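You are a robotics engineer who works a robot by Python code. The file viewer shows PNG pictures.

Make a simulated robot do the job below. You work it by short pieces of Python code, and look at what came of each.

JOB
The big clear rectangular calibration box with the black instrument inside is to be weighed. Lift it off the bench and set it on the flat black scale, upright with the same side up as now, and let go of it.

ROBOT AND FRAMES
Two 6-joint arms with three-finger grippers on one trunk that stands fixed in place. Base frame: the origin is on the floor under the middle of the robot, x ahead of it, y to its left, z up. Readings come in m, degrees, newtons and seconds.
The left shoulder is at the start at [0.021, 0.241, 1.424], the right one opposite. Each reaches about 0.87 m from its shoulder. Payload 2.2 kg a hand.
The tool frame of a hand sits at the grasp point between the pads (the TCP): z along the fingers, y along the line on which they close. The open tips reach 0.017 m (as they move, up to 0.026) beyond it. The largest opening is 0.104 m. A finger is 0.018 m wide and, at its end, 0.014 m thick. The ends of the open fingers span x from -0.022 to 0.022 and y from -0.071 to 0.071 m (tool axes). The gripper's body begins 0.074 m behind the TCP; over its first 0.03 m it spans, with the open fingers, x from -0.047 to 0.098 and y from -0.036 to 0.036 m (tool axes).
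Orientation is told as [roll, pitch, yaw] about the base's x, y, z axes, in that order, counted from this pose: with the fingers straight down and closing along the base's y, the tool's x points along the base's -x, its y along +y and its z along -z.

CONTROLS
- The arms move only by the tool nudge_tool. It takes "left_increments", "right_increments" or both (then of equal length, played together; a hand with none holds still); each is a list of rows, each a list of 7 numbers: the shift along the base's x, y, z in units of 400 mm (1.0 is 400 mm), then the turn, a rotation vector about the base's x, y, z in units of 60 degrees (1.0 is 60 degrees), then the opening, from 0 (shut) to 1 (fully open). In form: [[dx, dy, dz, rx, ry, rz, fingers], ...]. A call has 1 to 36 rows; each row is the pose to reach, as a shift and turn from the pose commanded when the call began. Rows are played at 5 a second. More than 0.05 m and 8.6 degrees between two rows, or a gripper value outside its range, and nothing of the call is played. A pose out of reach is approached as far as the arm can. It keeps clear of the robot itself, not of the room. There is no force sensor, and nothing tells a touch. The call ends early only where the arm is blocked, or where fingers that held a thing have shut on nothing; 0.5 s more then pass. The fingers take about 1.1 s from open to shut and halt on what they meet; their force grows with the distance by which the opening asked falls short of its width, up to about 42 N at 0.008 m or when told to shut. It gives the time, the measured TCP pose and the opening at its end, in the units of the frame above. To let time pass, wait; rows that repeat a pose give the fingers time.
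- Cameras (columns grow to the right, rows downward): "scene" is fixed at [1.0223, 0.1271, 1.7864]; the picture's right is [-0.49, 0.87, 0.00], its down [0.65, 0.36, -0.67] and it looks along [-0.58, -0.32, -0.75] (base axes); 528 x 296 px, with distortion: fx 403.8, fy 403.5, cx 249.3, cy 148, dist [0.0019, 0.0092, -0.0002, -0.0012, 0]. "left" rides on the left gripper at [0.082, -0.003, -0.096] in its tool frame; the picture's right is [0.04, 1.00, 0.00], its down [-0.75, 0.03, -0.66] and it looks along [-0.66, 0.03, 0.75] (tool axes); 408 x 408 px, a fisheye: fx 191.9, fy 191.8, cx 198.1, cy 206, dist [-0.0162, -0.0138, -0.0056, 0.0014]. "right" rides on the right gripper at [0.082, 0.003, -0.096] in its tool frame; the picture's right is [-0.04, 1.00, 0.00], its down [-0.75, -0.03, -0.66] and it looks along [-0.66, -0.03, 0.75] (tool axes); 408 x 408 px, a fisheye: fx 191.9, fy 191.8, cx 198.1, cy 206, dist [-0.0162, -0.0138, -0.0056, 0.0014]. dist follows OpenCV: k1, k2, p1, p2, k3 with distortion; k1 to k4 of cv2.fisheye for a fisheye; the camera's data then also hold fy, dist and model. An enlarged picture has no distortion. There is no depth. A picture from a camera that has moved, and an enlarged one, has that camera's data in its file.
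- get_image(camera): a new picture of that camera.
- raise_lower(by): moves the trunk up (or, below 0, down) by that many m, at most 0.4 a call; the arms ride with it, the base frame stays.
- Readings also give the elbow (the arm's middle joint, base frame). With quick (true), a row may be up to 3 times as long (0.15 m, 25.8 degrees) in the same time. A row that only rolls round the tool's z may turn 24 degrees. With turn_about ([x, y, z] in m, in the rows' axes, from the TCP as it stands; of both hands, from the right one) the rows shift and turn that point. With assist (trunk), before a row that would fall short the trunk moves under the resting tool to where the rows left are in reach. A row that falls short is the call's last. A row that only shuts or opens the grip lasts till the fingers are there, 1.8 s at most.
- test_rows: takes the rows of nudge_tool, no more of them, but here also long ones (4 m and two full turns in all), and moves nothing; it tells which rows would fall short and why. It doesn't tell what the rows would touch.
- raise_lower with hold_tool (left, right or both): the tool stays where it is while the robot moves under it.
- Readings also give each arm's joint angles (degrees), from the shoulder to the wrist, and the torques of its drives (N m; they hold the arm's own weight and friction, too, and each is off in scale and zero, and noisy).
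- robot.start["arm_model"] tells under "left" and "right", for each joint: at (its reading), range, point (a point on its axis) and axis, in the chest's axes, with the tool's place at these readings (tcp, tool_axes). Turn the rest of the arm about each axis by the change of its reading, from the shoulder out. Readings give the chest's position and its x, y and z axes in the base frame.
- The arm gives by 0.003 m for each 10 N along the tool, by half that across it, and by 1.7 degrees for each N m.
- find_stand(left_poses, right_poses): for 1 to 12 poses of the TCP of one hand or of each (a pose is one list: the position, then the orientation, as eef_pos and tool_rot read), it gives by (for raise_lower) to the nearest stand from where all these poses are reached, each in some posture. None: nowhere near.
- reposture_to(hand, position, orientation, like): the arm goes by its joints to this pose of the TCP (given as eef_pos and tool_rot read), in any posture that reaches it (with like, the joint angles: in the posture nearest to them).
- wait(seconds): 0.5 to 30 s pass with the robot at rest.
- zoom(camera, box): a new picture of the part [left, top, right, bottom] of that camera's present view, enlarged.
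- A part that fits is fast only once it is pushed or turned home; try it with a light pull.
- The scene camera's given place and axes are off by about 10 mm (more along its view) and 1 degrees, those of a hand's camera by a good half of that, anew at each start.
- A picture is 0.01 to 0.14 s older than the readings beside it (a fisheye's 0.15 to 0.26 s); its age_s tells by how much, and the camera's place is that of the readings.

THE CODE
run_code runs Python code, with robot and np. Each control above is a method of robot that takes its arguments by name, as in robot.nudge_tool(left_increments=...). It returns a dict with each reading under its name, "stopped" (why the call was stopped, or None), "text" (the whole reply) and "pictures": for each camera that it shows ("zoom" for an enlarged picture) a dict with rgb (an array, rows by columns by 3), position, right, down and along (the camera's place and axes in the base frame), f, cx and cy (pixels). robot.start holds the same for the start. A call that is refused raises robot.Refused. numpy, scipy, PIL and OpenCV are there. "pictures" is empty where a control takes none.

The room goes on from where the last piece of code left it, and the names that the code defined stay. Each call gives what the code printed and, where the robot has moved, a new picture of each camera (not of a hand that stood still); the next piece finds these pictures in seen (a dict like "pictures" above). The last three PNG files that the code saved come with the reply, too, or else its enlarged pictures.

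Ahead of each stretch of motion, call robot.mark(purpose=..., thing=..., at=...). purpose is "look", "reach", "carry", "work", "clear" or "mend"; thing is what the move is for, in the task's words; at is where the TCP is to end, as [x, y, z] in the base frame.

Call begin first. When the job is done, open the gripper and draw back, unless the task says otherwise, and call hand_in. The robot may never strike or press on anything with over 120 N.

Request:
begin()

```text
The code runs in /workdir/runs/start0.
time_s: 0.0
left_eef_pos: [0.6137, 0.2403, 1.1325]
left_tool_rot: [0.0, 0.1, 0.0]
left_width: 0.1042
left_joint angles: [53.1, 0.0, 0.0, 61.7, 0.0, -114.6, 0.0]
left_joint torques: [22.99, 0.7, 1.05, 7.07, -0.3, -0.15, 0.13]
left_elbow: [0.3132, 0.2429, 1.2433]
right_eef_pos: [0.3549, -0.4248, 1.2496]
right_tool_rot: [0.0, 0.0, 0.0]
right_width: 0.104
right_joint angles: [-11.3, 119.4, 0.0, 120.1, 110.3, -65.6, 28.7]
right_joint torques: [9.83, 8.58, 0.72, -3.76, 0.14, 0.04, 0.01]
right_elbow: [0.085, -0.541, 1.5839]
trunk travel left (down, up): [-0.616, 0.126]
chest position: [0.0004, 0.0006, 1.4237]
chest axes: [[1.0, 0.0, -0.0038], [0.0, 1.0, 0.0001], [0.0038, -0.0001, 1.0]]
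at 0 s; pictures: scene, right, left
```

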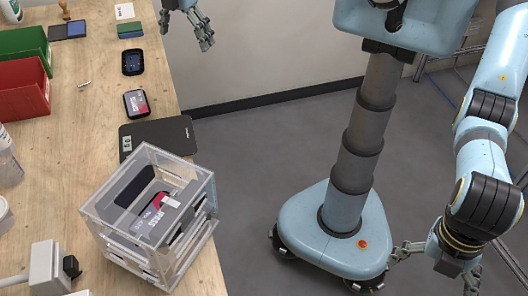

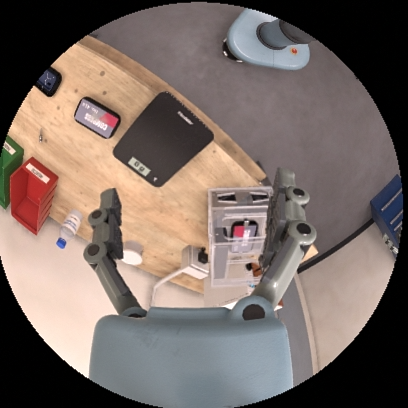

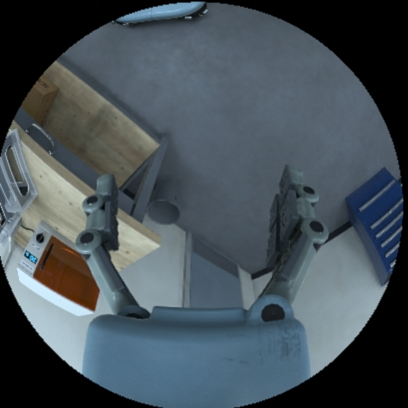

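```python
from PIL import Image
S=robot.start
print(S.keys())
for k,p in S['pictures'].items():
    print(k,{a:(b if a!='rgb' else b.shape) for a,b in p.items()})
print(S['arm_model'])
Image.fromarray(S['pictures']['scene']['rgb']).resize((1584,888),Image.LANCZOS).save('a.png')
Image.fromarray(S['pictures']['right']['rgb']).resize((1224,1224),Image.LANCZOS).save('b.png')
z=robot.zoom(camera='scene',box=[60,110,246,296])
Z0=z['pictures']['zoom']
print({a:(b if a!='rgb' else b.shape) for a,b in Z0.items()})
Image.fromarray(Z0['rgb']).save('c.png')
```

```text
dict_keys(['stopped', 'text', 'time_s', 'left_eef_pos', 'left_tool_rot', 'left_width', 'left_joint angles', 'left_joint torques', 'left_elbow', 'right_eef_pos', 'right_tool_rot', 'right_width', 'right_joint angles', 'right_joint torques', 'right_elbow', 'trunk travel left (down, up)', 'chest position', 'chest axes', 'pictures', 'arm_model'])
scene {'position': array([1.0223, 0.1271, 1.7864]), 'right': array([-0.4864,  0.8738,  0.    ]), 'down': array([ 0.652 ,  0.3629, -0.6657]), 'along': array([-0.5817, -0.3238, -0.7462]), 'f': 403.8, 'cx': 249.3, 'cy': 148.0, 'fy': 403.5, 'dist': array([ 0.0019,  0.0092, -0.0002, -0.0012,  0.    ]), 'model': 'radial', 'age_s': 0.037, 'rgb': (296, 528, 3)}
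right {'position': array([ 0.2746, -0.4217,  1.3454]), 'right': array([ 3.900e-02,  9.992e-01, -1.000e-04]), 'down': array([ 0.7531, -0.0294,  0.6572]), 'along': array([ 0.6567, -0.0257, -0.7537]), 'f': 191.9, 'cx': 198.1, 'cy': 206.0, 'fy': 191.8, 'dist': array([-0.0162, -0.0138, -0.0056,  0.0014]), 'model': 'fisheye', 'age_s': 0.179, 'rgb': (408, 408, 3)}
left {'position': array([0.5324, 0.2402, 1.2291]), 'right': array([-4.010e-02,  9.992e-01, -4.000e-04]), 'down': array([0.754 , 0.0306, 0.6561]), 'along': array([ 0.6557,  0.026 , -0.7547]), 'f': 191.9, 'cx': 198.1, 'cy': 206.0, 'fy': 191.8, 'dist': array([-0.0162, -0.0138, -0.0056,  0.0014]), 'model': 'fisheye', 'age_s': 0.167, 'rgb': (408, 408, 3)}
{'left': {'at': [53.09, 0.0, 0.0, 61.73, 0.0, -114.62, 0.0], 'range': [[-66.0, 170.0], [-23.0, 147.0], [0.0, 0.0], [2.0, 144.0], [-164.0, 164.0], [-115.0, 115.0], [-172.0, 172.0]], 'point': [[0.0194, 0.1704, 0.0002], [0.0194, 0.2414, 0.0002], [0.1018, 0.2414, -0.0616], [0.3122, 0.2413, -0.1815], [0.417, 0.2413, -0.1665], [0.6125, 0.2414, -0.076], [0.6127, 0.2413, -0.131]], 'axis': [[0.0, -1.0, 0.0001], [0.6002, 0.0001, 0.7998], [0.0, 0.0, 0.0], [0.0, -1.0, 0.0001], [-0.9075, 0.0, -0.4201], [0.0, -1.0, 0.0001], [-0.0038, 0.0001, 1.0]], 'slides': [False, False, False, False, False, False, False], 'tcp': [0.6133, 0.2413, -0.2881], 'tool_axes': [[-1.0, 0.0, -0.0038], [0.0, 1.0, -0.0001], [0.0038, -0.0001, -1.0]]}, 'right': {'at': [-11.31, 119.37, 0.0, 120.12, 110.28, -65.56, 28.71], 'range': [[-66.0, 170.0], [-23.0, 147.0], [0.0, 0.0], [2.0, 144.0], [-164.0, 164.0], [-115.0, 115.0], [-172.0, 172.0]], 'point': [[0.0194, -0.17, 0.0003], [0.0194, -0.241, 0.0003], [0.0293, -0.3307, 0.0498], [0.0822, -0.5401, 0.1594], [0.1808, -0.5187, 0.1274], [0.3532, -0.4245, 0.039], [0.3534, -0.4245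, -0.016]], 'axis': [[0.0, -1.0, 0.0001], [-0.9806, 0.0, 0.1958], [0.0, 0.0, 0.0], [0.1706, 0.4905, 0.8546], [0.8001, 0.4373, -0.4107], [0.4804, -0.8771, 0.0019], [0.0038, -0.0001, -1.0]], 'slides': [False, False, False, False, False, False, False], 'tcp': [0.354, -0.4245, -0.1732], 'tool_axes': [[-1.0, 0.0, -0.0038], [0.0, 1.0, -0.0001], [0.0038, -0.0001, -1.0]]}}
{'position': array([1.0223, 0.1271, 1.7864]), 'right': array([-0.4864,  0.8738,  0.    ]), 'down': array([ 0.652 ,  0.3629, -0.6657]), 'along': array([-0.5817, -0.3238, -0.7462]), 'f': 642.6, 'cx': 416.7, 'cy': 60.3, 'age_s': 0.037, 'rgb': (296, 528, 3)}
at 0 s; pictures: a.png, b.png, c.png
```

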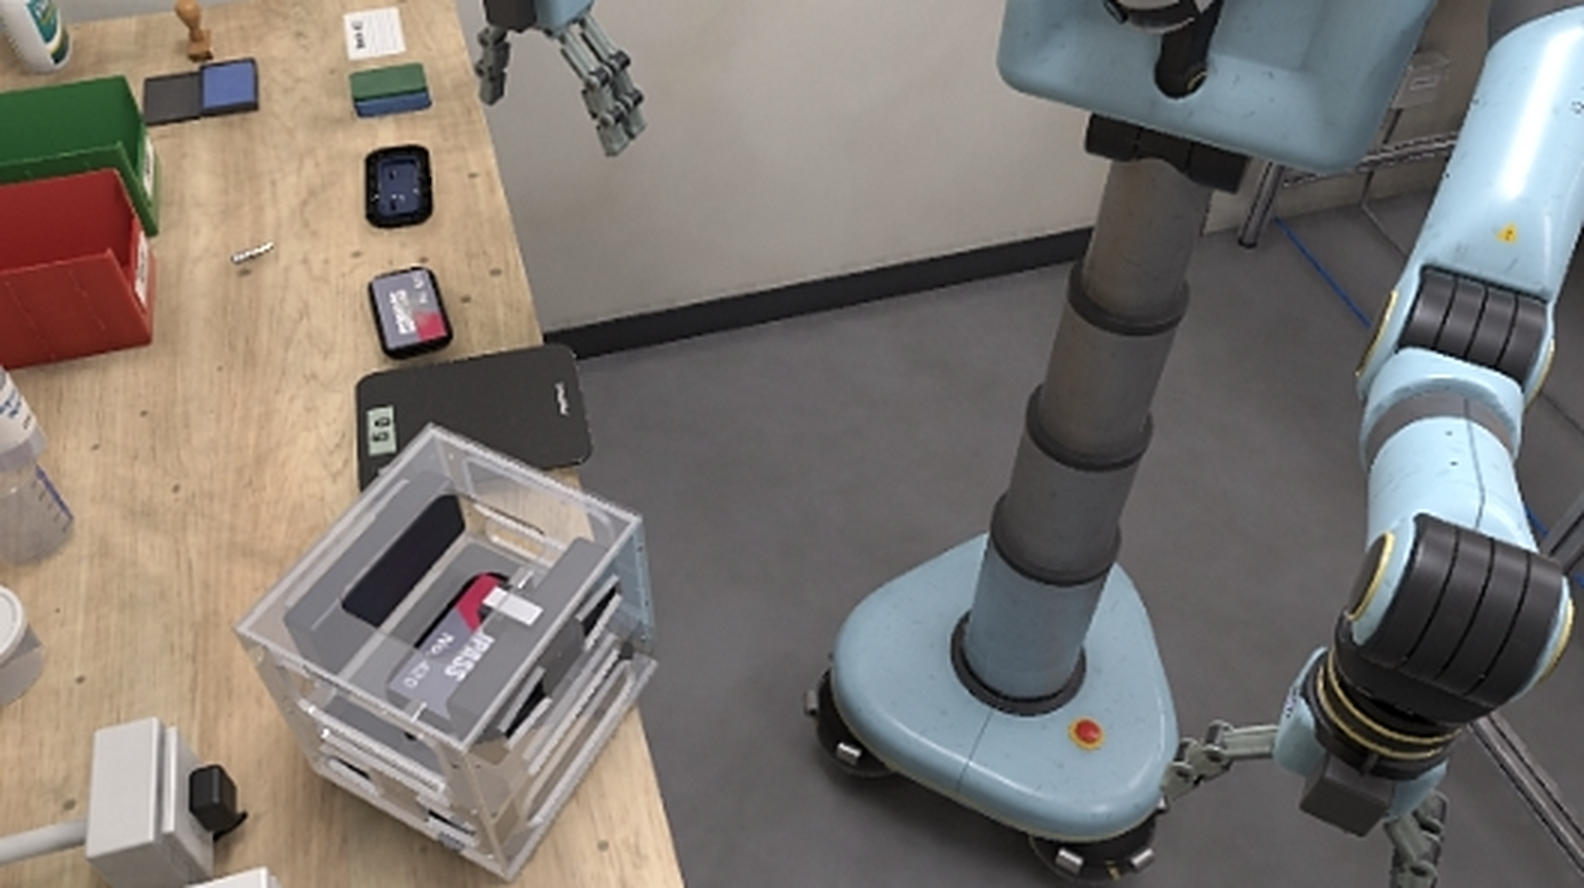

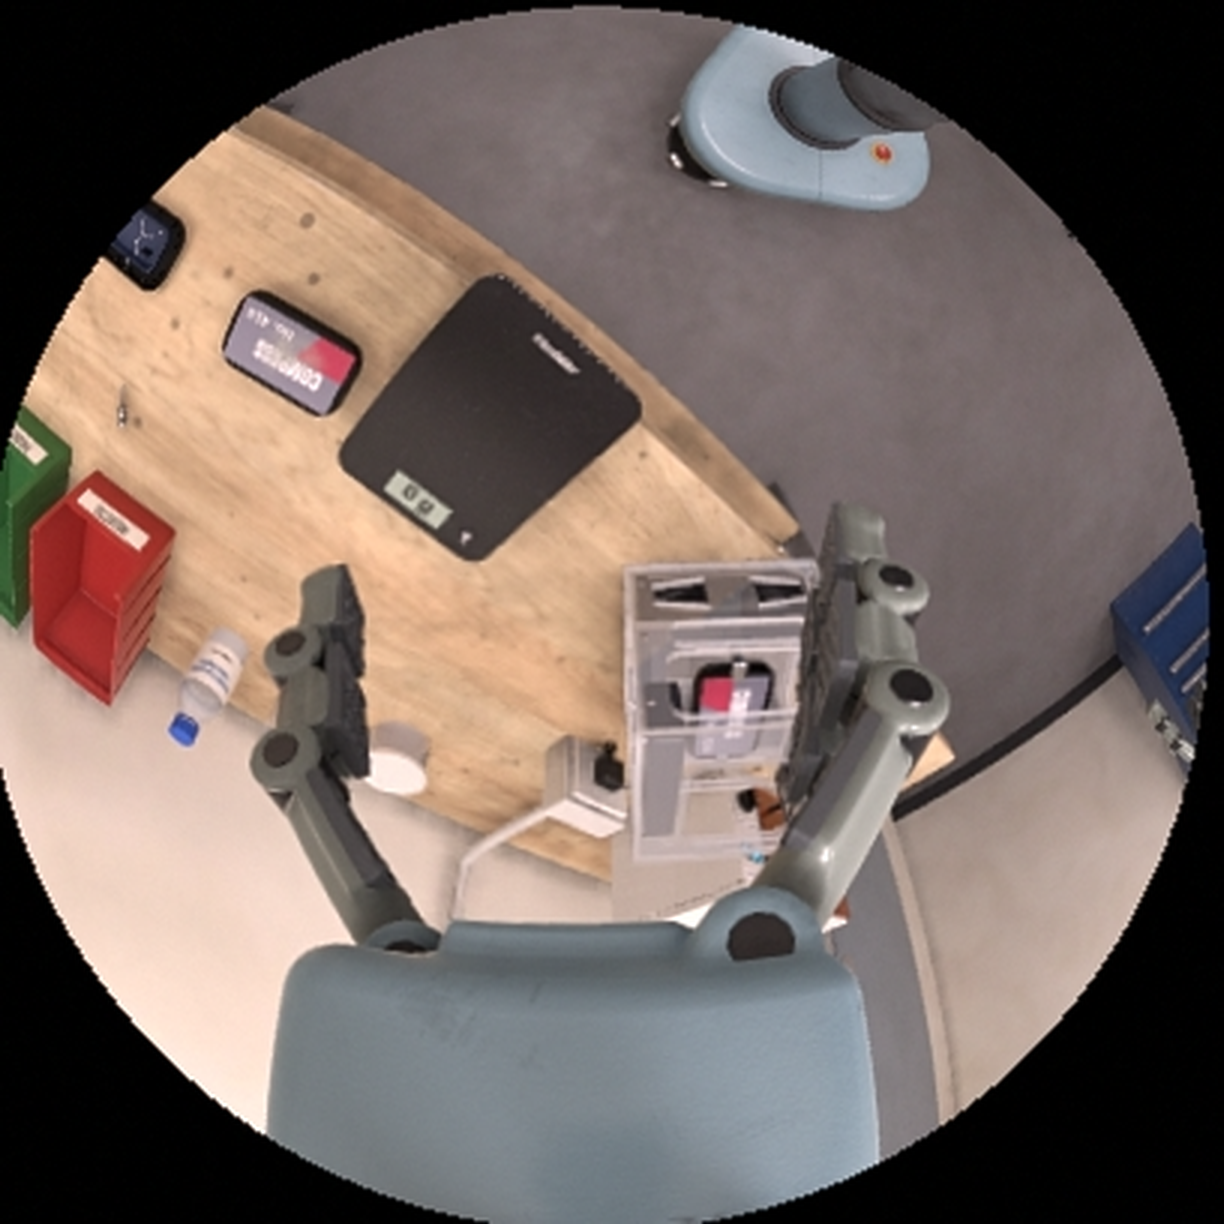

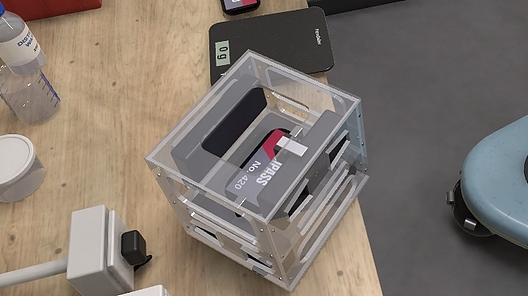

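```python
def zoom(cam,box,name=None,s=3):
    z=robot.zoom(camera=cam,box=box)['pictures']['zoom']
    if name:
        im=Image.fromarray(z['rgb']); im.resize((int(im.width*s),int(im.height*s)),Image.LANCZOS).save(name)
    return z
def mosaic(cam,l,t,nx,ny,w,h):
    tiles=[[zoom(cam,[l+i*w,t+j*h,l+(i+1)*w,t+(j+1)*h]) for i in range(nx)] for j in range(ny)]
    img=np.vstack([np.hstack([x['rgb'] for x in r]) for r in tiles])
    c=dict(tiles[0][0]); c['rgb']=img
    return c,tiles
M,tl=mosaic('scene',66,99,2,4,88,49.25)
for r in tl:
    for x in r: print(x['f'],x['cx'],x['cy'],x['along'])
Image.fromarray(M['rgb']).save('a.png')
ZR=zoom('right',[190,175,310,295],'b.png')
print({a:(b if a!='rgb' else b.shape) for a,b in ZR.items()})
ZL=zoom('left',[0,120,130,250],'c.png')
print({a:(b if a!='rgb' else b.shape) for a,b in ZL.items()})
```

```text
2426.5 1099.3 294.6 [-0.5817 -0.3238 -0.7462]
2423.6 571.5 294.6 [-0.5817 -0.3238 -0.7462]
2422.3 1098.1 -1.1 [-0.5817 -0.3238 -0.7462]
2422.3 571.4 -1.1 [-0.5817 -0.3238 -0.7462]
2422.3 1097.8 -296.8 [-0.5817 -0.3238 -0.7462]
2423.6 571.5 -297.3 [-0.5817 -0.3238 -0.7462]
2426.5 1098.7 -593.0 [-0.5817 -0.3238 -0.7462]
2425.9 571.6 -593.6 [-0.5817 -0.3238 -0.7462]
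{'position': array([ 0.2746, -0.4217,  1.3454]), 'right': array([ 3.900e-02,  9.992e-01, -1.000e-04]), 'down': array([ 0.7531, -0.0294,  0.6572]), 'along': array([ 0.6567, -0.0257, -0.7537]), 'f': 520.8, 'cx': 23.5, 'cy': 99.5, 'age_s': 0.179, 'rgb': (408, 408, 3)}
{'position': array([0.5324, 0.2402, 1.2291]), 'right': array([-4.010e-02,  9.992e-01, -4.000e-04]), 'down': array([0.754 , 0.0306, 0.6561]), 'along': array([ 0.6557,  0.026 , -0.7547]), 'f': 158.0, 'cx': 338.6, 'cy': 338.6, 'age_s': 0.167, 'rgb': (408, 408, 3)}
at 0 s; pictures: a.png, b.png, c.png
```

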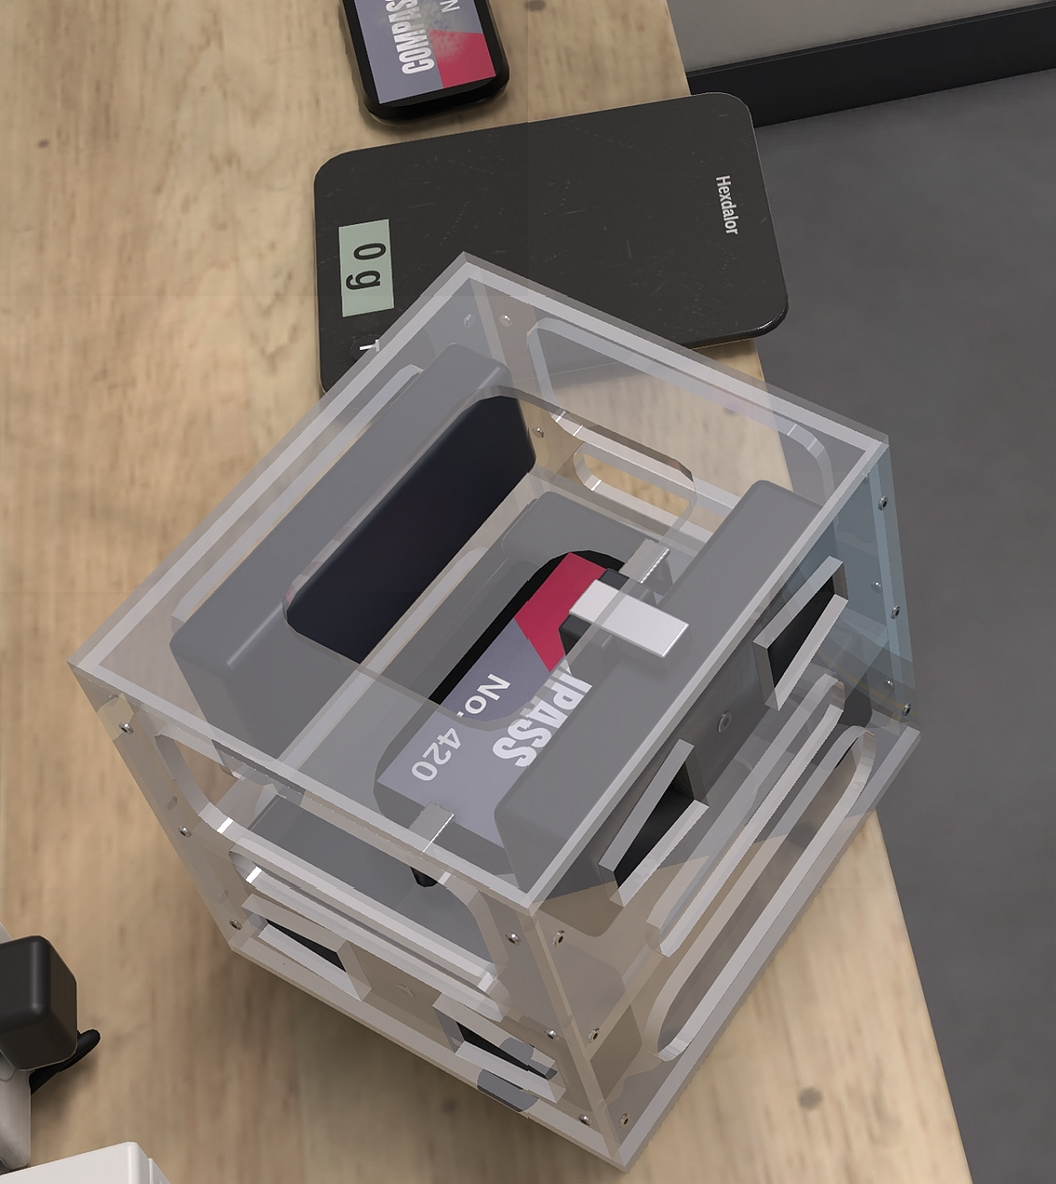

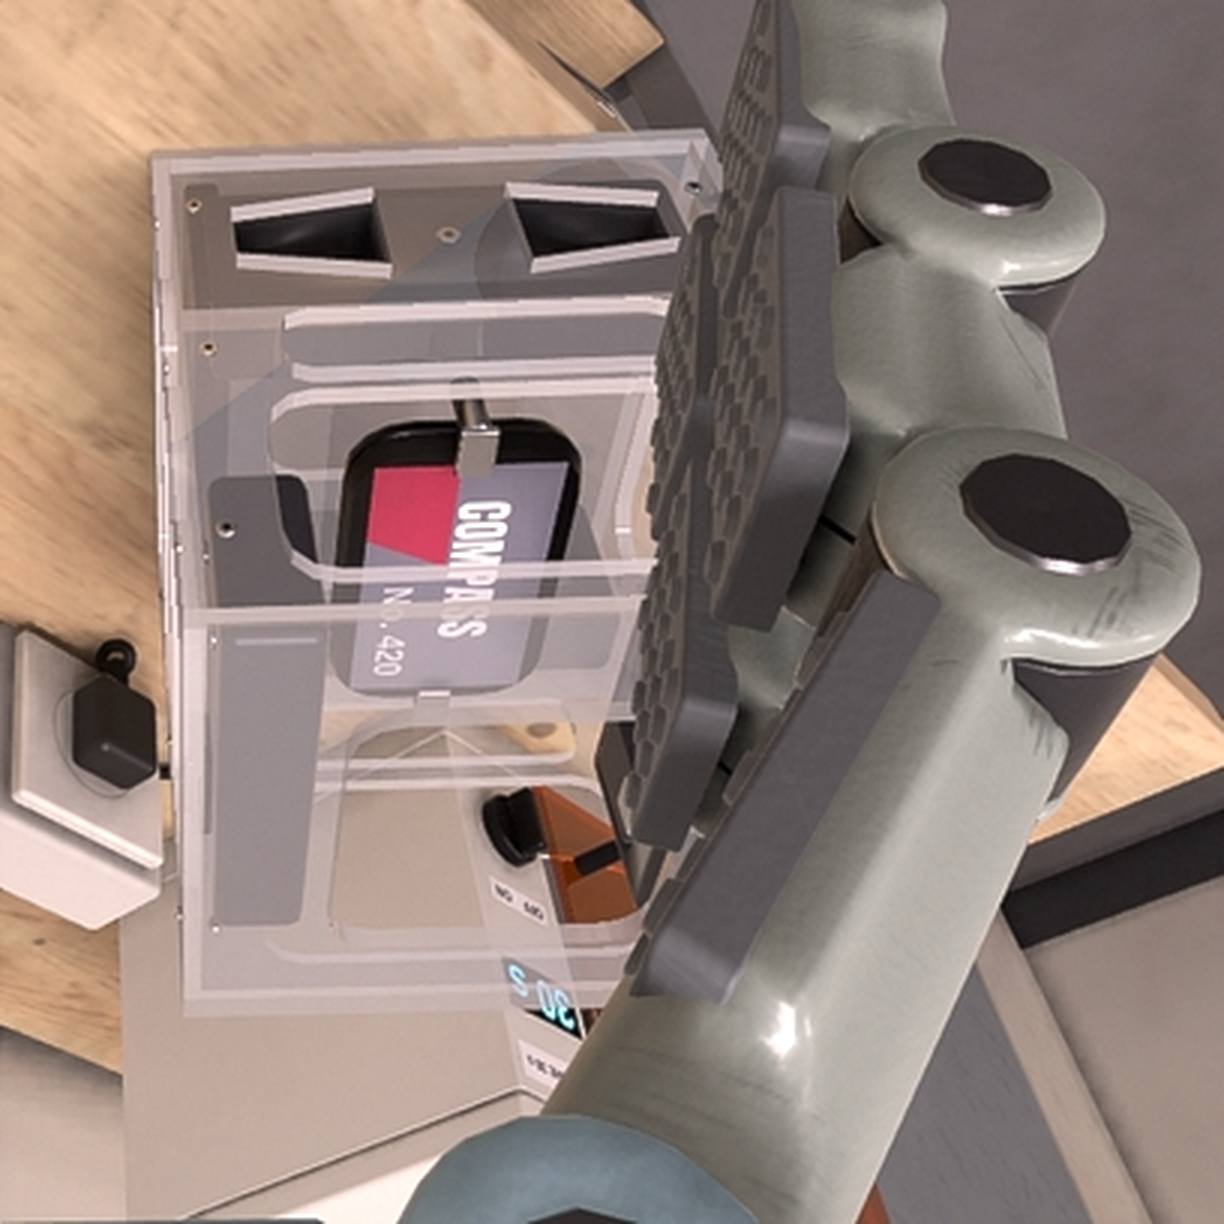

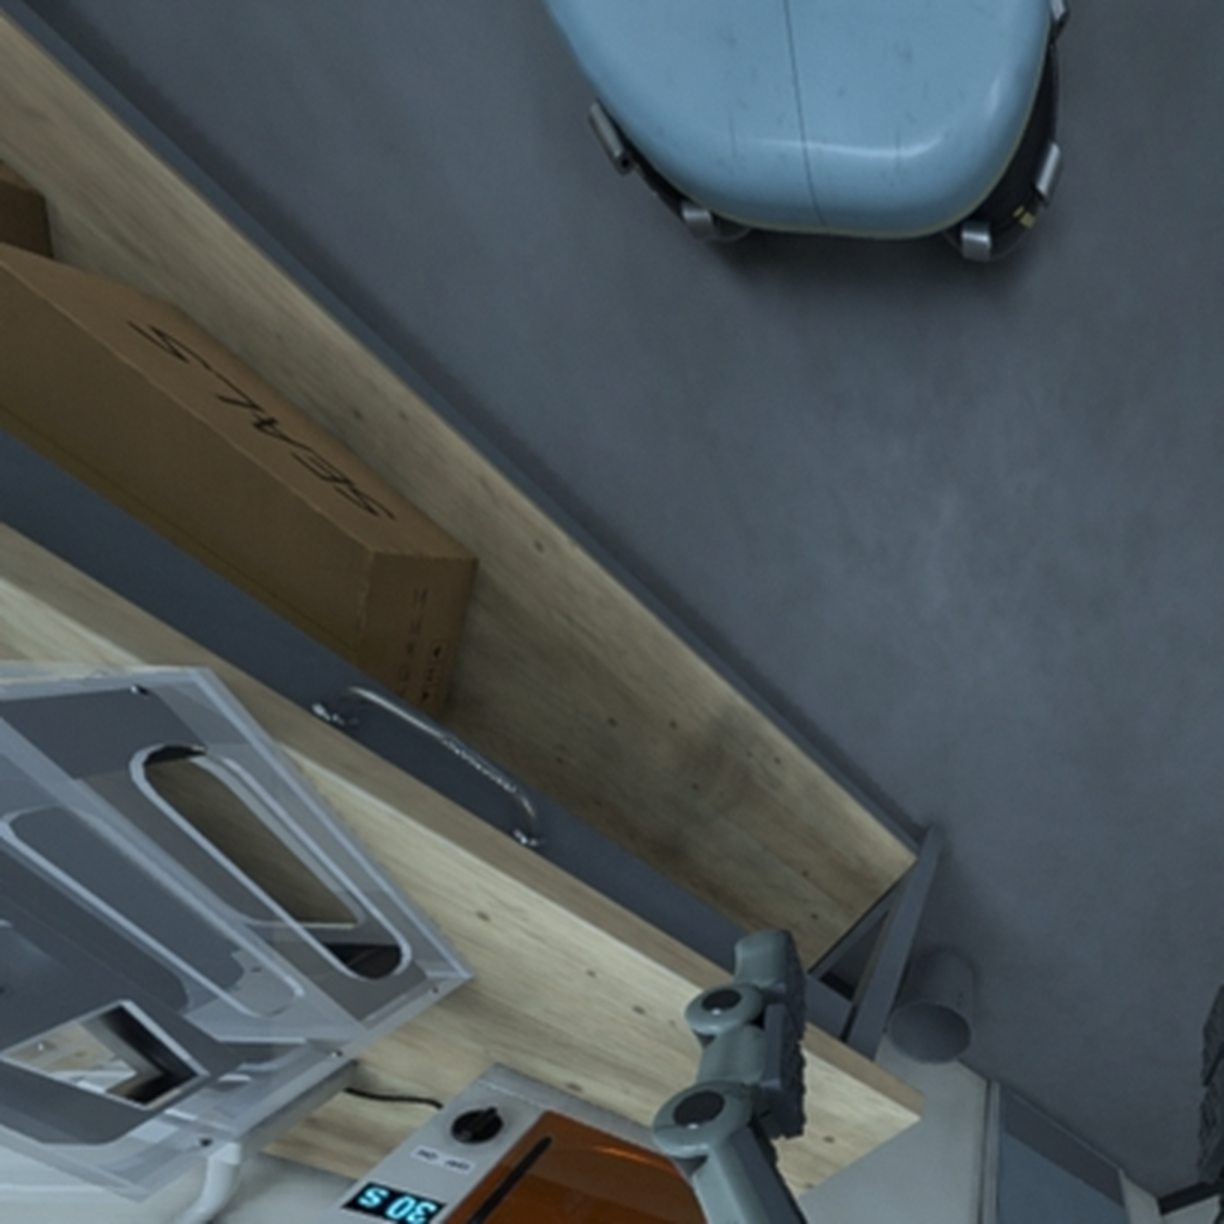

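```python
import cv2
from scipy.spatial.transform import Rotation as Rot
from scipy.optimize import least_squares
np.set_printoptions(precision=4,suppress=True,linewidth=150)
def KR(c):
    K=np.array([[c['f'],0,c['cx']],[0,c.get('fy',c['f']),c['cy']],[0,0,1.]])
    R=np.array([c['right'],c['down'],c['along']],float)
    return K,R
def ray(c,u,v):
    K,R=KR(c); p=np.array([[[u,v]]],float)
    m=c.get('model')
    if m=='fisheye':
        x=(u-K[0,2])/K[0,0]; y=(v-K[1,2])/K[1,1]; td=np.hypot(x,y); k=c['dist']; t=td
        for i in range(30): t=td/(1+k[0]*t**2+k[1]*t**4+k[2]*t**6+k[3]*t**8)
        d=np.array([x/td*np.sin(t),y/td*np.sin(t),np.cos(t)])
    elif m=='radial':
        q=cv2.undistortPoints(p,K,np.array(c['dist']))[0,0]; d=np.array([q[0],q[1],1])
    else: d=np.array([(u-K[0,2])/K[0,0],(v-K[1,2])/K[1,1],1])
    d=R.T@d
    return np.array(c['position'],float),d/np.linalg.norm(d)
def proj(c,P):
    K,R=KR(c); P=np.atleast_2d(P); q=(P-c['position'])@R.T; m=c.get('model')
    if m=='fisheye':
        r=np.hypot(q[:,0],q[:,1]); t=np.arctan2(r,q[:,2]); k=c['dist']
        td=t*(1+k[0]*t**2+k[1]*t**4+k[2]*t**6+k[3]*t**8)
        return np.c_[K[0,0]*td*q[:,0]/r+K[0,2],K[1,1]*td*q[:,1]/r+K[1,2]]
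    if m=='radial':
        return cv2.projectPoints(q,np.zeros(3),np.zeros(3),K,np.array(c['dist']))[0][:,0]
    return np.c_[K[0,0]*q[:,0]/q[:,2]+K[0,2],K[1,1]*q[:,1]/q[:,2]+K[1,2]]
def tri(*obs):
    A=np.zeros((3,3));b=np.zeros(3);rs=[ray(*o) for o in obs]
    for o,d in rs:
        Q=np.eye(3)-np.outer(d,d);A+=Q;b+=Q@o
    P=np.linalg.solve(A,b)
    return P,[round(float(np.linalg.norm(np.cross(P-o,d))),4) for o,d in rs]
def onz(c,u,v,z):
    o,d=ray(c,u,v); return o+d*(z-o[2])/d[2]
R0=S['pictures']['right'];L0=S['pictures']['left'];S0=S['pictures']['scene']
M['f']=2424;M['cx']=1098.7;M['cy']=294.8
t3=lambda u,v:((u+.5)/3-.5,(v+.5)/3-.5)
print('top -x-y',tri((M,464,252),(ZR,*t3(184,610))))
print('top +x-y',tri((M,67,662),(ZR,*t3(184,1016))))
print('bot -x+y',tri((M,920,733),(ZR,*t3(704,130)),(ZL,*t3(208,668))))
print('bot +x+y',tri((M,626,1172),(ZL,*t3(474,977))))
print('top +x+y',tri((M,531,908),(ZL,*t3(140,1200))))
print('disp',tri((M,366,268),(R0,*t3(417,499))))
print('logo',tri((M,727,205),(R0,*t3(555,353))))
print('knot',tri((M,535,5),(R0,*t3(313,278))))
ZS=zoom('right',[105,80,225,200],'a.png')
M2,tl=mosaic('right',200,180,2,3,40,40)
for r in tl:
    for x in r: print(x['f'],x['cx'],x['cy'],x['along'])
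Image.fromarray(M2['rgb']).save('b.png')
ZL2=zoom('left',[0,130,70,240],'c.png')
```

```text
top -x-y (array([ 0.5878, -0.4013,  1.1005]), [0.0055, 0.0055])
top +x-y (array([ 0.8006, -0.3984,  1.1038]), [0.0075, 0.0075])
bot -x+y (array([ 0.5841, -0.2106,  0.9007]), [0.0075, 0.0099, 0.0069])
bot +x+y (array([ 0.7923, -0.2036,  0.9024]), [0.0071, 0.0071])
top +x+y (array([ 0.79  , -0.2047,  1.102 ]), [0.0066, 0.0066])
disp (array([ 0.5007, -0.5803,  0.914 ]), [0.007, 0.007])
logo (array([ 0.3812, -0.4505,  0.9124]), [0.0069, 0.0069])
knot (array([ 0.2923, -0.6423,  0.8962]), [0.0064, 0.0064])
1522.0 25.8 252.8 [ 0.6567 -0.0257 -0.7537]
1522.0 -314.9 255.3 [ 0.6567 -0.0257 -0.7537]
1522.0 22.3 -76.2 [ 0.6567 -0.0257 -0.7537]
1522.0 -324.0 -89.4 [ 0.6567 -0.0257 -0.7537]
1522.0 10.5 -433.2 [ 0.6567 -0.0257 -0.7537]
1425.8 -319.8 -420.6 [ 0.6567 -0.0257 -0.7537]
at 0 s; pictures: a.png, b.png, c.png
```

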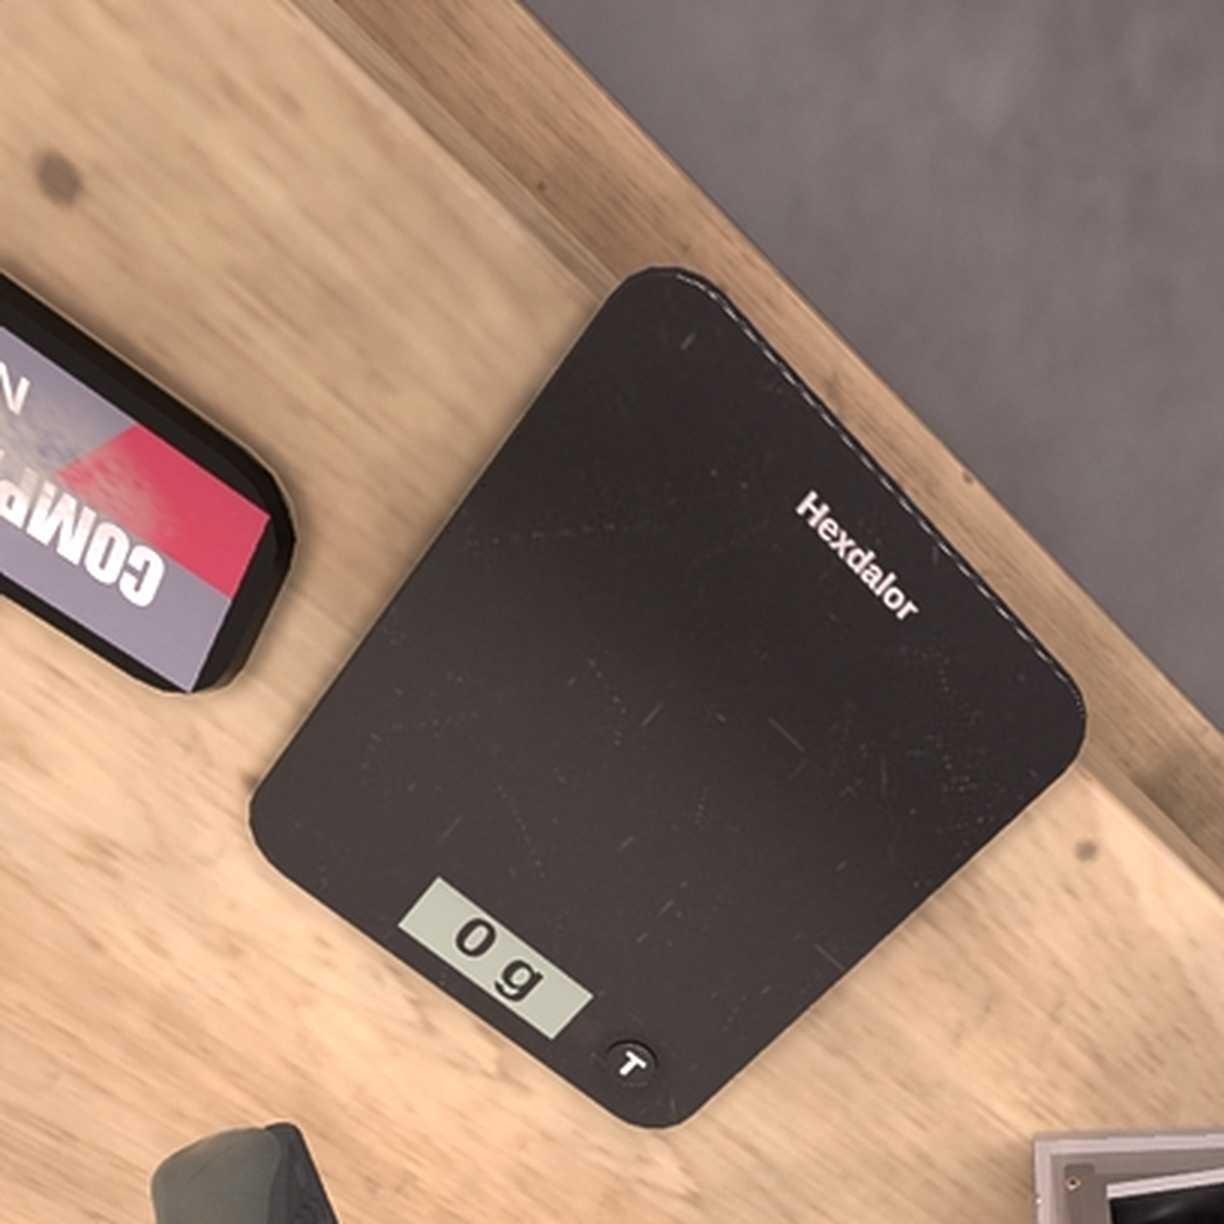

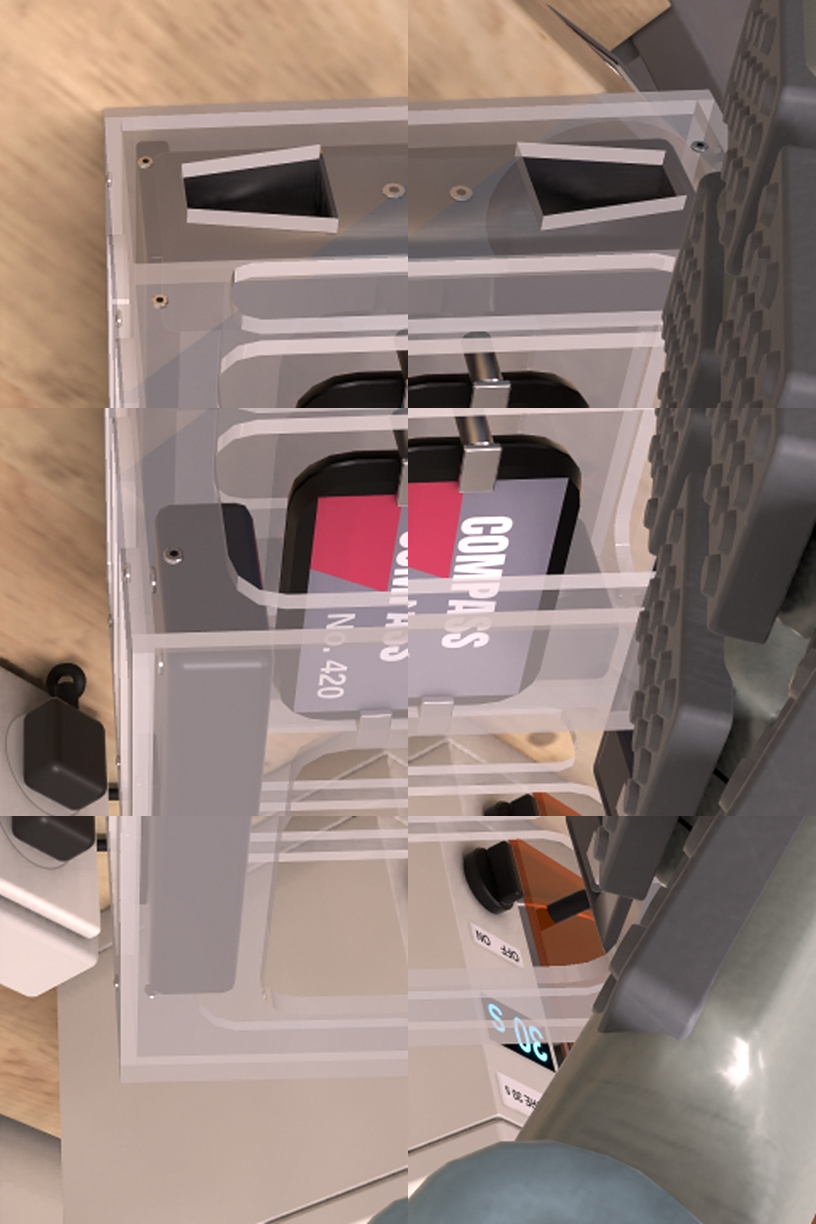

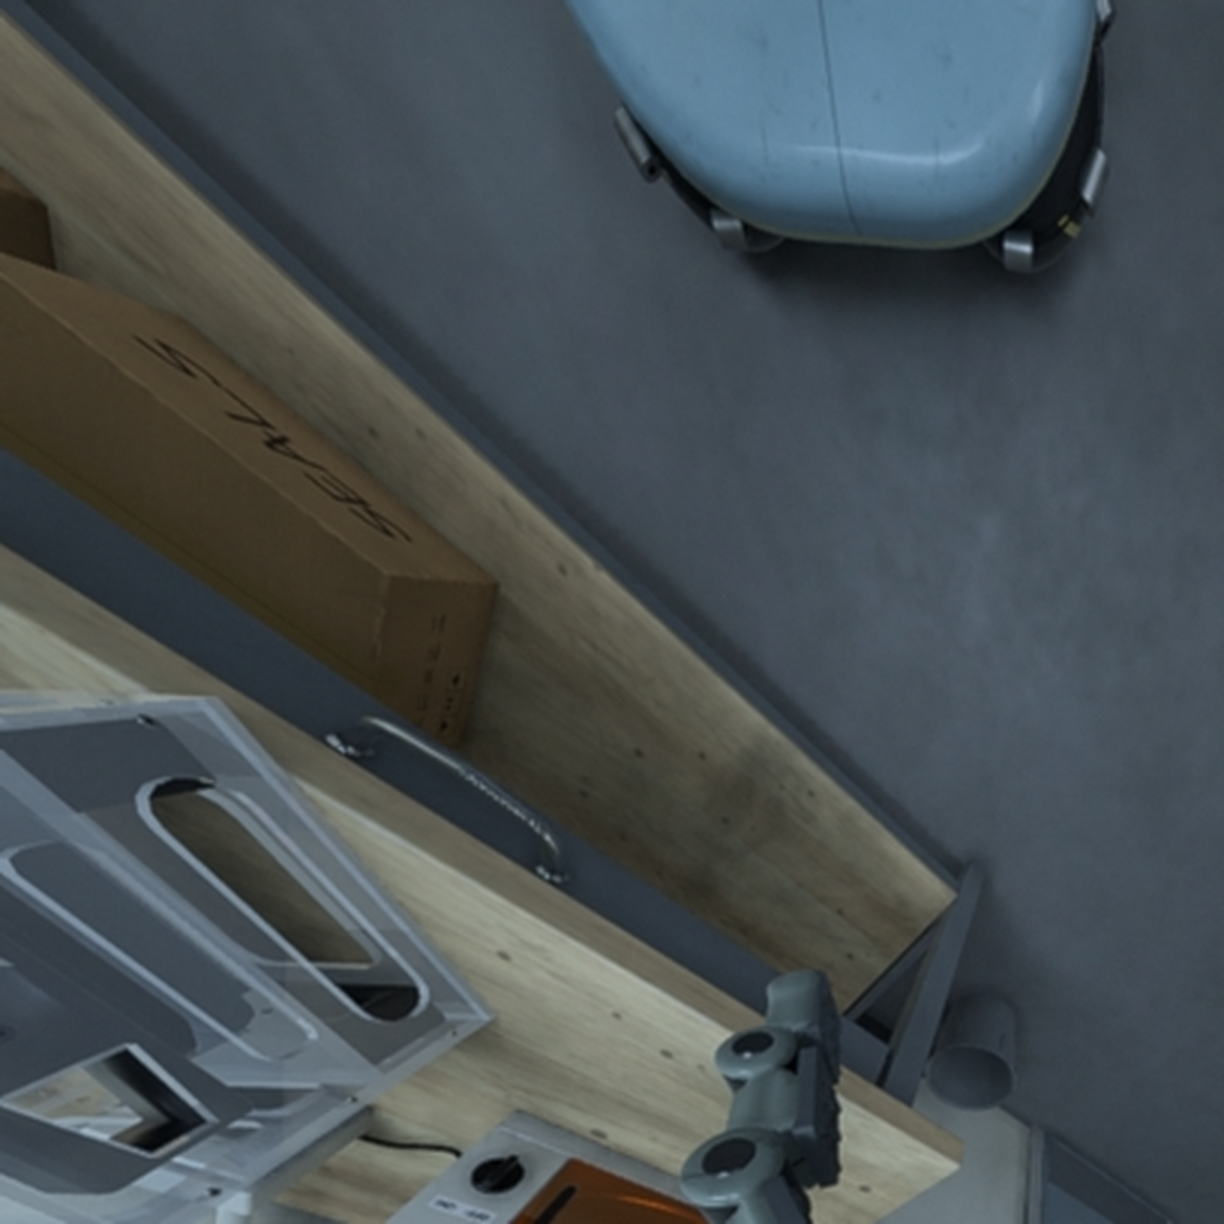

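```python
def adj(c,d):
    c=dict(c); r=Rot.from_rotvec(d[3:])
    c['position']=np.array(c['position'])+d[:3]
    for k in('right','down','along'): c[k]=r.apply(c[k])
    return c
def corner(b,sx,sy,top):
    cx,cy,z0,yaw,lx,ly,h=b
    return np.array([cx,cy,z0+h*top])+Rot.from_euler('z',yaw).apply([sx*lx/2,sy*ly/2,0])
bobs=[((-1,-1,1),0,M,(464,252)),((1,-1,1),0,M,(67,662)),((1,1,1),0,M,(531,908)),((-1,1,1),0,M,(889,436)),((-1,1,0),0,M,(920,733)),((1,1,0),0,M,(626,1172)),((1,-1,0),0,M,(230,948)),
 ((-1,-1,1),1,ZR,t3(184,610)),((1,-1,1),1,ZR,t3(184,1016)),((-1,1,0),1,ZR,t3(704,130)),((-1,-1,0),1,ZR,t3(152,152)),
 ((-1,1,0),2,ZL,t3(208,668)),((1,1,0),2,ZL,t3(474,977)),((1,1,1),2,ZL,t3(140,1200))]
pts=[((339,227),t3(399,924)),((388,219),t3(439,877)),((394,308),t3(593,996)),((343,317),t3(555,1039)),((722,178),t3(806,503)),((732,233),t3(908,611)),((535,5),t3(58,180)),((497,77),t3(270,516)),((380,104),t3(191,690))]
X0=np.array([tri((M,*a),(ZS,*b))[0] for a,b in pts])
def res(p):
    d=p[:18].reshape(3,6);b=p[18:25];X=p[25:].reshape(-1,3);r=[]
    for (s,k,c,uv) in bobs:
        r+=list((proj(adj(c,d[k]),corner(b,*s))[0]-uv)/[2,0.8,1.2][k])
    for (a,bb),x in zip(pts,X):
        r+=list((proj(adj(M,d[0]),x)[0]-a)/2); r+=list((proj(adj(ZS,d[1]),x)[0]-bb)/0.8)
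    r+=list((X[:6,2]-X[:6,2].mean())/0.001); r.append((X[6,2]-b[2])/0.001)
    for k,s in enumerate([1,.6,.6]):
        r+=list(d[k,:3]/(0.007*s))+list(d[k,3:]/(0.01*s))
    return np.array(r)
sol=least_squares(res,np.r_[np.zeros(18),.69,-.3,.9,0,.21,.2,.2,X0.ravel()])
D=sol.x[:18].reshape(3,6);B=sol.x[18:25];X=sol.x[25:].reshape(-1,3)
print(sol.cost,D,B,X,sep='\n'); print(np.sqrt(np.diag(np.linalg.inv(sol.jac.T@sol.jac)))[18:25])
print(sol.fun.round(1))
Ma=adj(M,D[0]);ZSa=adj(ZS,D[1]);ZRa=adj(ZR,D[1]);ZLa=adj(ZL,D[2]);S0a=adj(S0,D[0]);R0a=adj(R0,D[1]);L0a=adj(L0,D[2])
def rect(c,o,ex,ey,w,h,ppm=3000,grid=0.02):
    u,v=np.meshgrid(np.arange(int(w*ppm))/ppm,np.arange(int(h*ppm))/ppm)
    P=np.array(o)+u.reshape(-1,1)*np.array(ex)+v.reshape(-1,1)*np.array(ey)
    q=proj(c,P).astype(np.float32)
    im=cv2.remap(c['rgb'],q[:,0].reshape(u.shape),q[:,1].reshape(u.shape),cv2.INTER_CUBIC)
    for g in np.arange(0,max(w,h),grid):
        k=int(round(g*ppm)); cv2.line(im,(k,0),(k,8),(255,255,0),1); cv2.line(im,(0,k),(8,k),(255,255,0),1)
    return im
Rb=Rot.from_euler('z',B[3]);ex,ey,ez=Rb.apply(np.eye(3))
m=0.02;W=0.25
top=rect(Ma,corner(B,-1,1,1)-m*ex+m*ey,ex,-ey,W,W)
fy=rect(Ma,corner(B,1,1,1)+m*ex+m*ez,-ex,-ez,W,W)
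fx=rect(Ma,corner(B,1,-1,1)-m*ey+m*ez,ey,-ez,W,W)
fmx=rect(ZRa,corner(B,-1,1,1)+m*ey+m*ez,-ey,-ez,W,W)
fmx2=rect(Ma,corner(B,-1,1,1)+m*ey+m*ez,-ey,-ez,W,W)
fy2=rect(ZLa,corner(B,1,1,1)+m*ex+m*ez,-ex,-ez,W,W)
Image.fromarray(np.hstack([top,fx])).save('a.png');Image.fromarray(np.hstack([fy,fy2])).save('b.png');Image.fromarray(np.hstack([fmx,fmx2])).save('c.png')
```

```text
13.118694438796798
[[ 0.0013 -0.0067 -0.004  -0.0059  0.0044 -0.0037]
 [-0.0032  0.0014  0.003   0.0024  0.0165  0.0025]
 [ 0.0027  0.001  -0.0015 -0.001   0.0064  0.0061]]
[ 0.6883 -0.3067  0.8994  0.0126  0.2121  0.1911  0.2017]
[[ 0.4806 -0.611   0.9167]
 [ 0.4648 -0.5934  0.9168]
 [ 0.5093 -0.5528  0.9166]
 [ 0.5257 -0.5697  0.9167]
 [ 0.3617 -0.4648  0.9168]
 [ 0.3904 -0.4388  0.9166]
 [ 0.2861 -0.6452  0.8992]
 [ 0.3588 -0.6095  0.9198]
 [ 0.4037 -0.6491  0.9191]]
[0.0034 0.0035 0.0046 0.0049 0.0015 0.0014 0.0016]
[ 0.8  0.4  0.2  0.3 -0.8  0.1 -0.  -0.6  0.5  0.9 -0.1 -0.4 -0.  -0.4 -0.5  1.7  0.4 -1.2  0.5 -0.7 -0.7 -0.3 -0.8  0.2  0.1 -0.1  0.8  0.1  0.2
  0.1 -0.2  0.1  0.1  0.2 -0.1 -0.  -0.2 -0.2  0.2 -0.   0.3  0.1 -0.2  0.2 -0.2  0.1  0.1 -0.1 -0.2 -0.1  0.1 -0.  -0.4 -0.5  0.2 -0.1 -0.6 -0.2
  0.3 -0.2  0.3  0.1 -0.2  0.1  0.   0.1 -0.1 -0.1  0.1 -0.1 -0.2  0.2 -1.  -0.6 -0.6  0.4 -0.4 -0.8  0.3  0.7  0.4  2.8  0.4  0.6  0.2 -0.4 -0.2
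  1.1  1. ]
at 0 s; pictures: a.png, b.png, c.png
```

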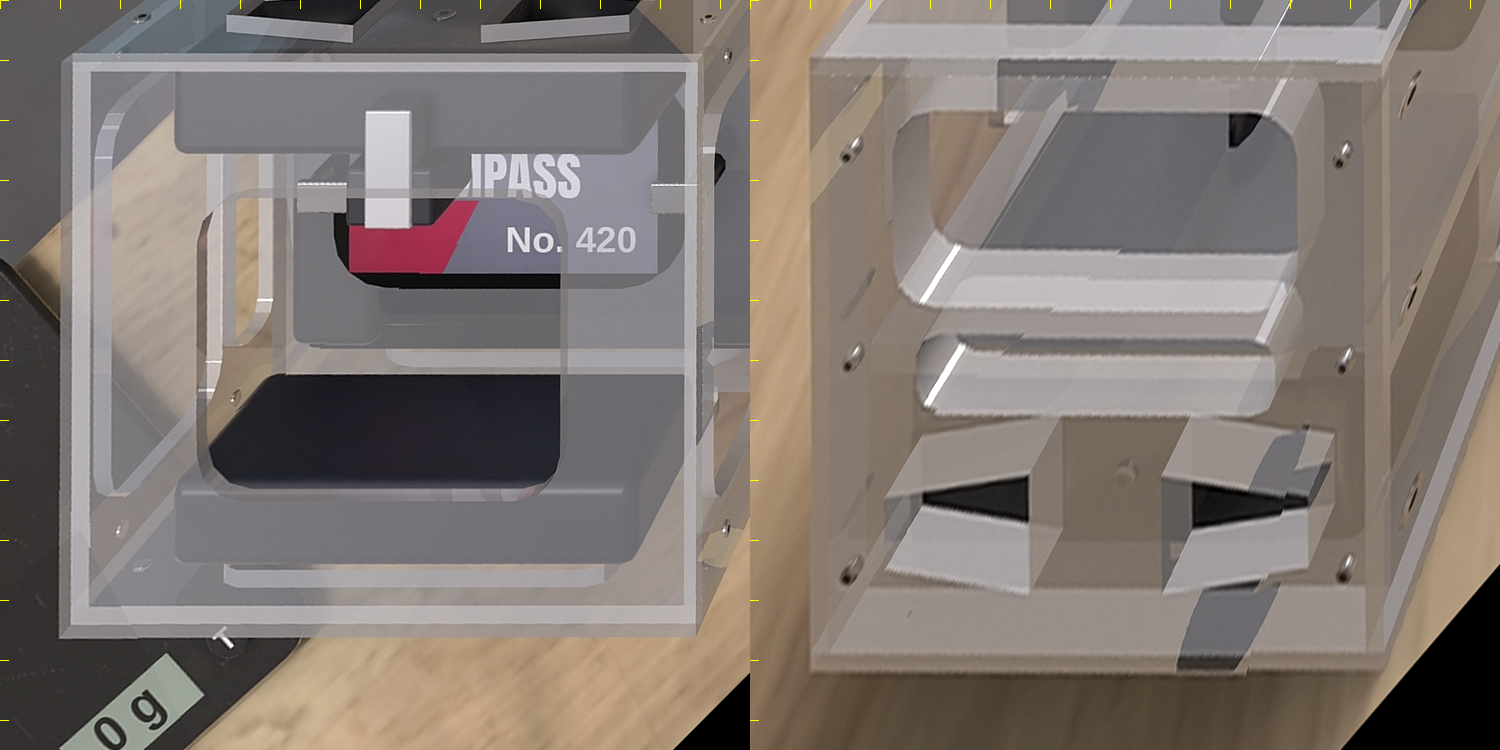

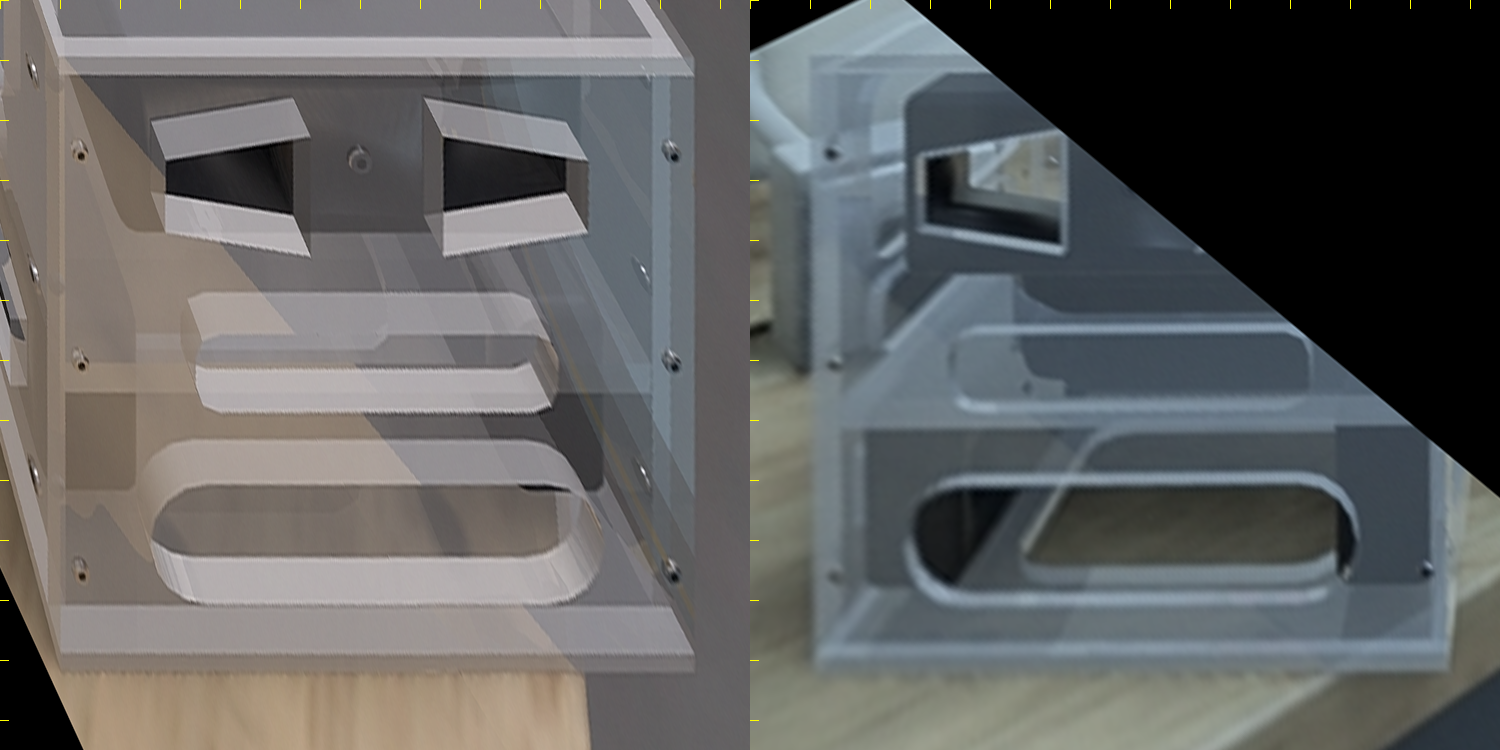

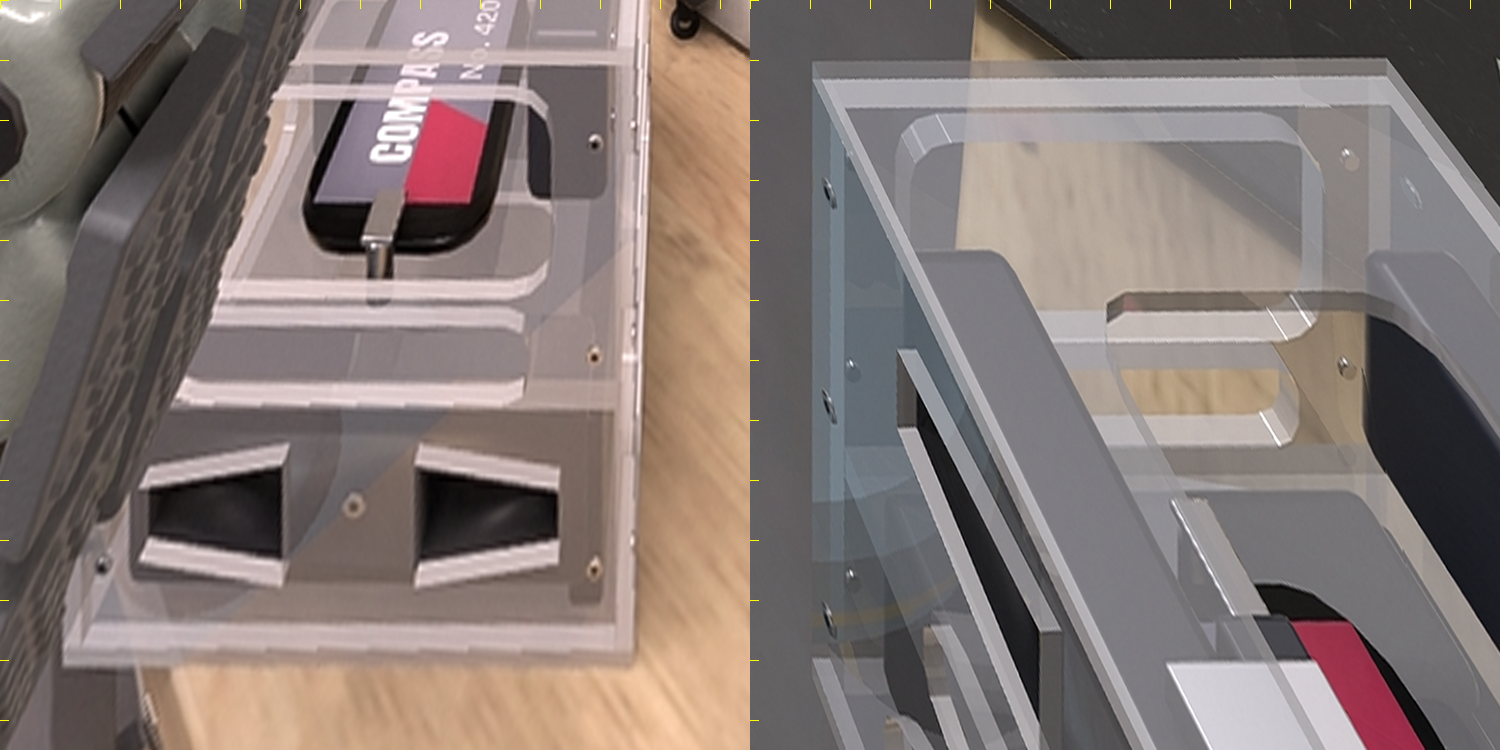

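```python
z=zoom('scene',[135,180,205,220],'a.png')
ZW=adj(zoom('right',[60,70,240,250]),D[1])
im=rect(ZW,[0.25,-0.30,0.9167],[1,0,0],[0,-1,0],0.42,0.42,ppm=2500)
Image.fromarray(im).save('b.png')
ZF=zoom('right',[60,175,180,320],'c.png')
def ony(c,u,v,y):
    o,d=ray(c,u,v); return o+d*(y-o[1])/d[1]
tcp=np.array(S['right_eef_pos'])
for uv in [(345,565),(360,620),(363,672),(358,685),(368,775)]:
    print(ony(R0,*t3(*uv),tcp[1]-0.052)-tcp)
print('clamp',tri((Ma,645,560),(ZRa,*t3(478,450))))
print('label corner',tri((Ma,570,551),(ZRa,*t3(373,467))))
print('block',tri((Ma,170,642),(ZRa,*t3(212,925))))
```

```text
[-0.0171 -0.052   0.0036]
[-0.0035 -0.052   0.0057]
[ 0.0056 -0.052   0.0129]
[ 0.0055 -0.052   0.0169]
[ 0.022  -0.052   0.0294]
clamp (array([ 0.6213, -0.3071,  1.0105]), [0.0002, 0.0002])
label corner (array([ 0.6306, -0.3377,  1.0075]), [0.0006, 0.0006])
block (array([ 0.7669, -0.3902,  1.0845]), [0.0012, 0.0012])
at 0 s; pictures: a.png, b.png, c.png
```

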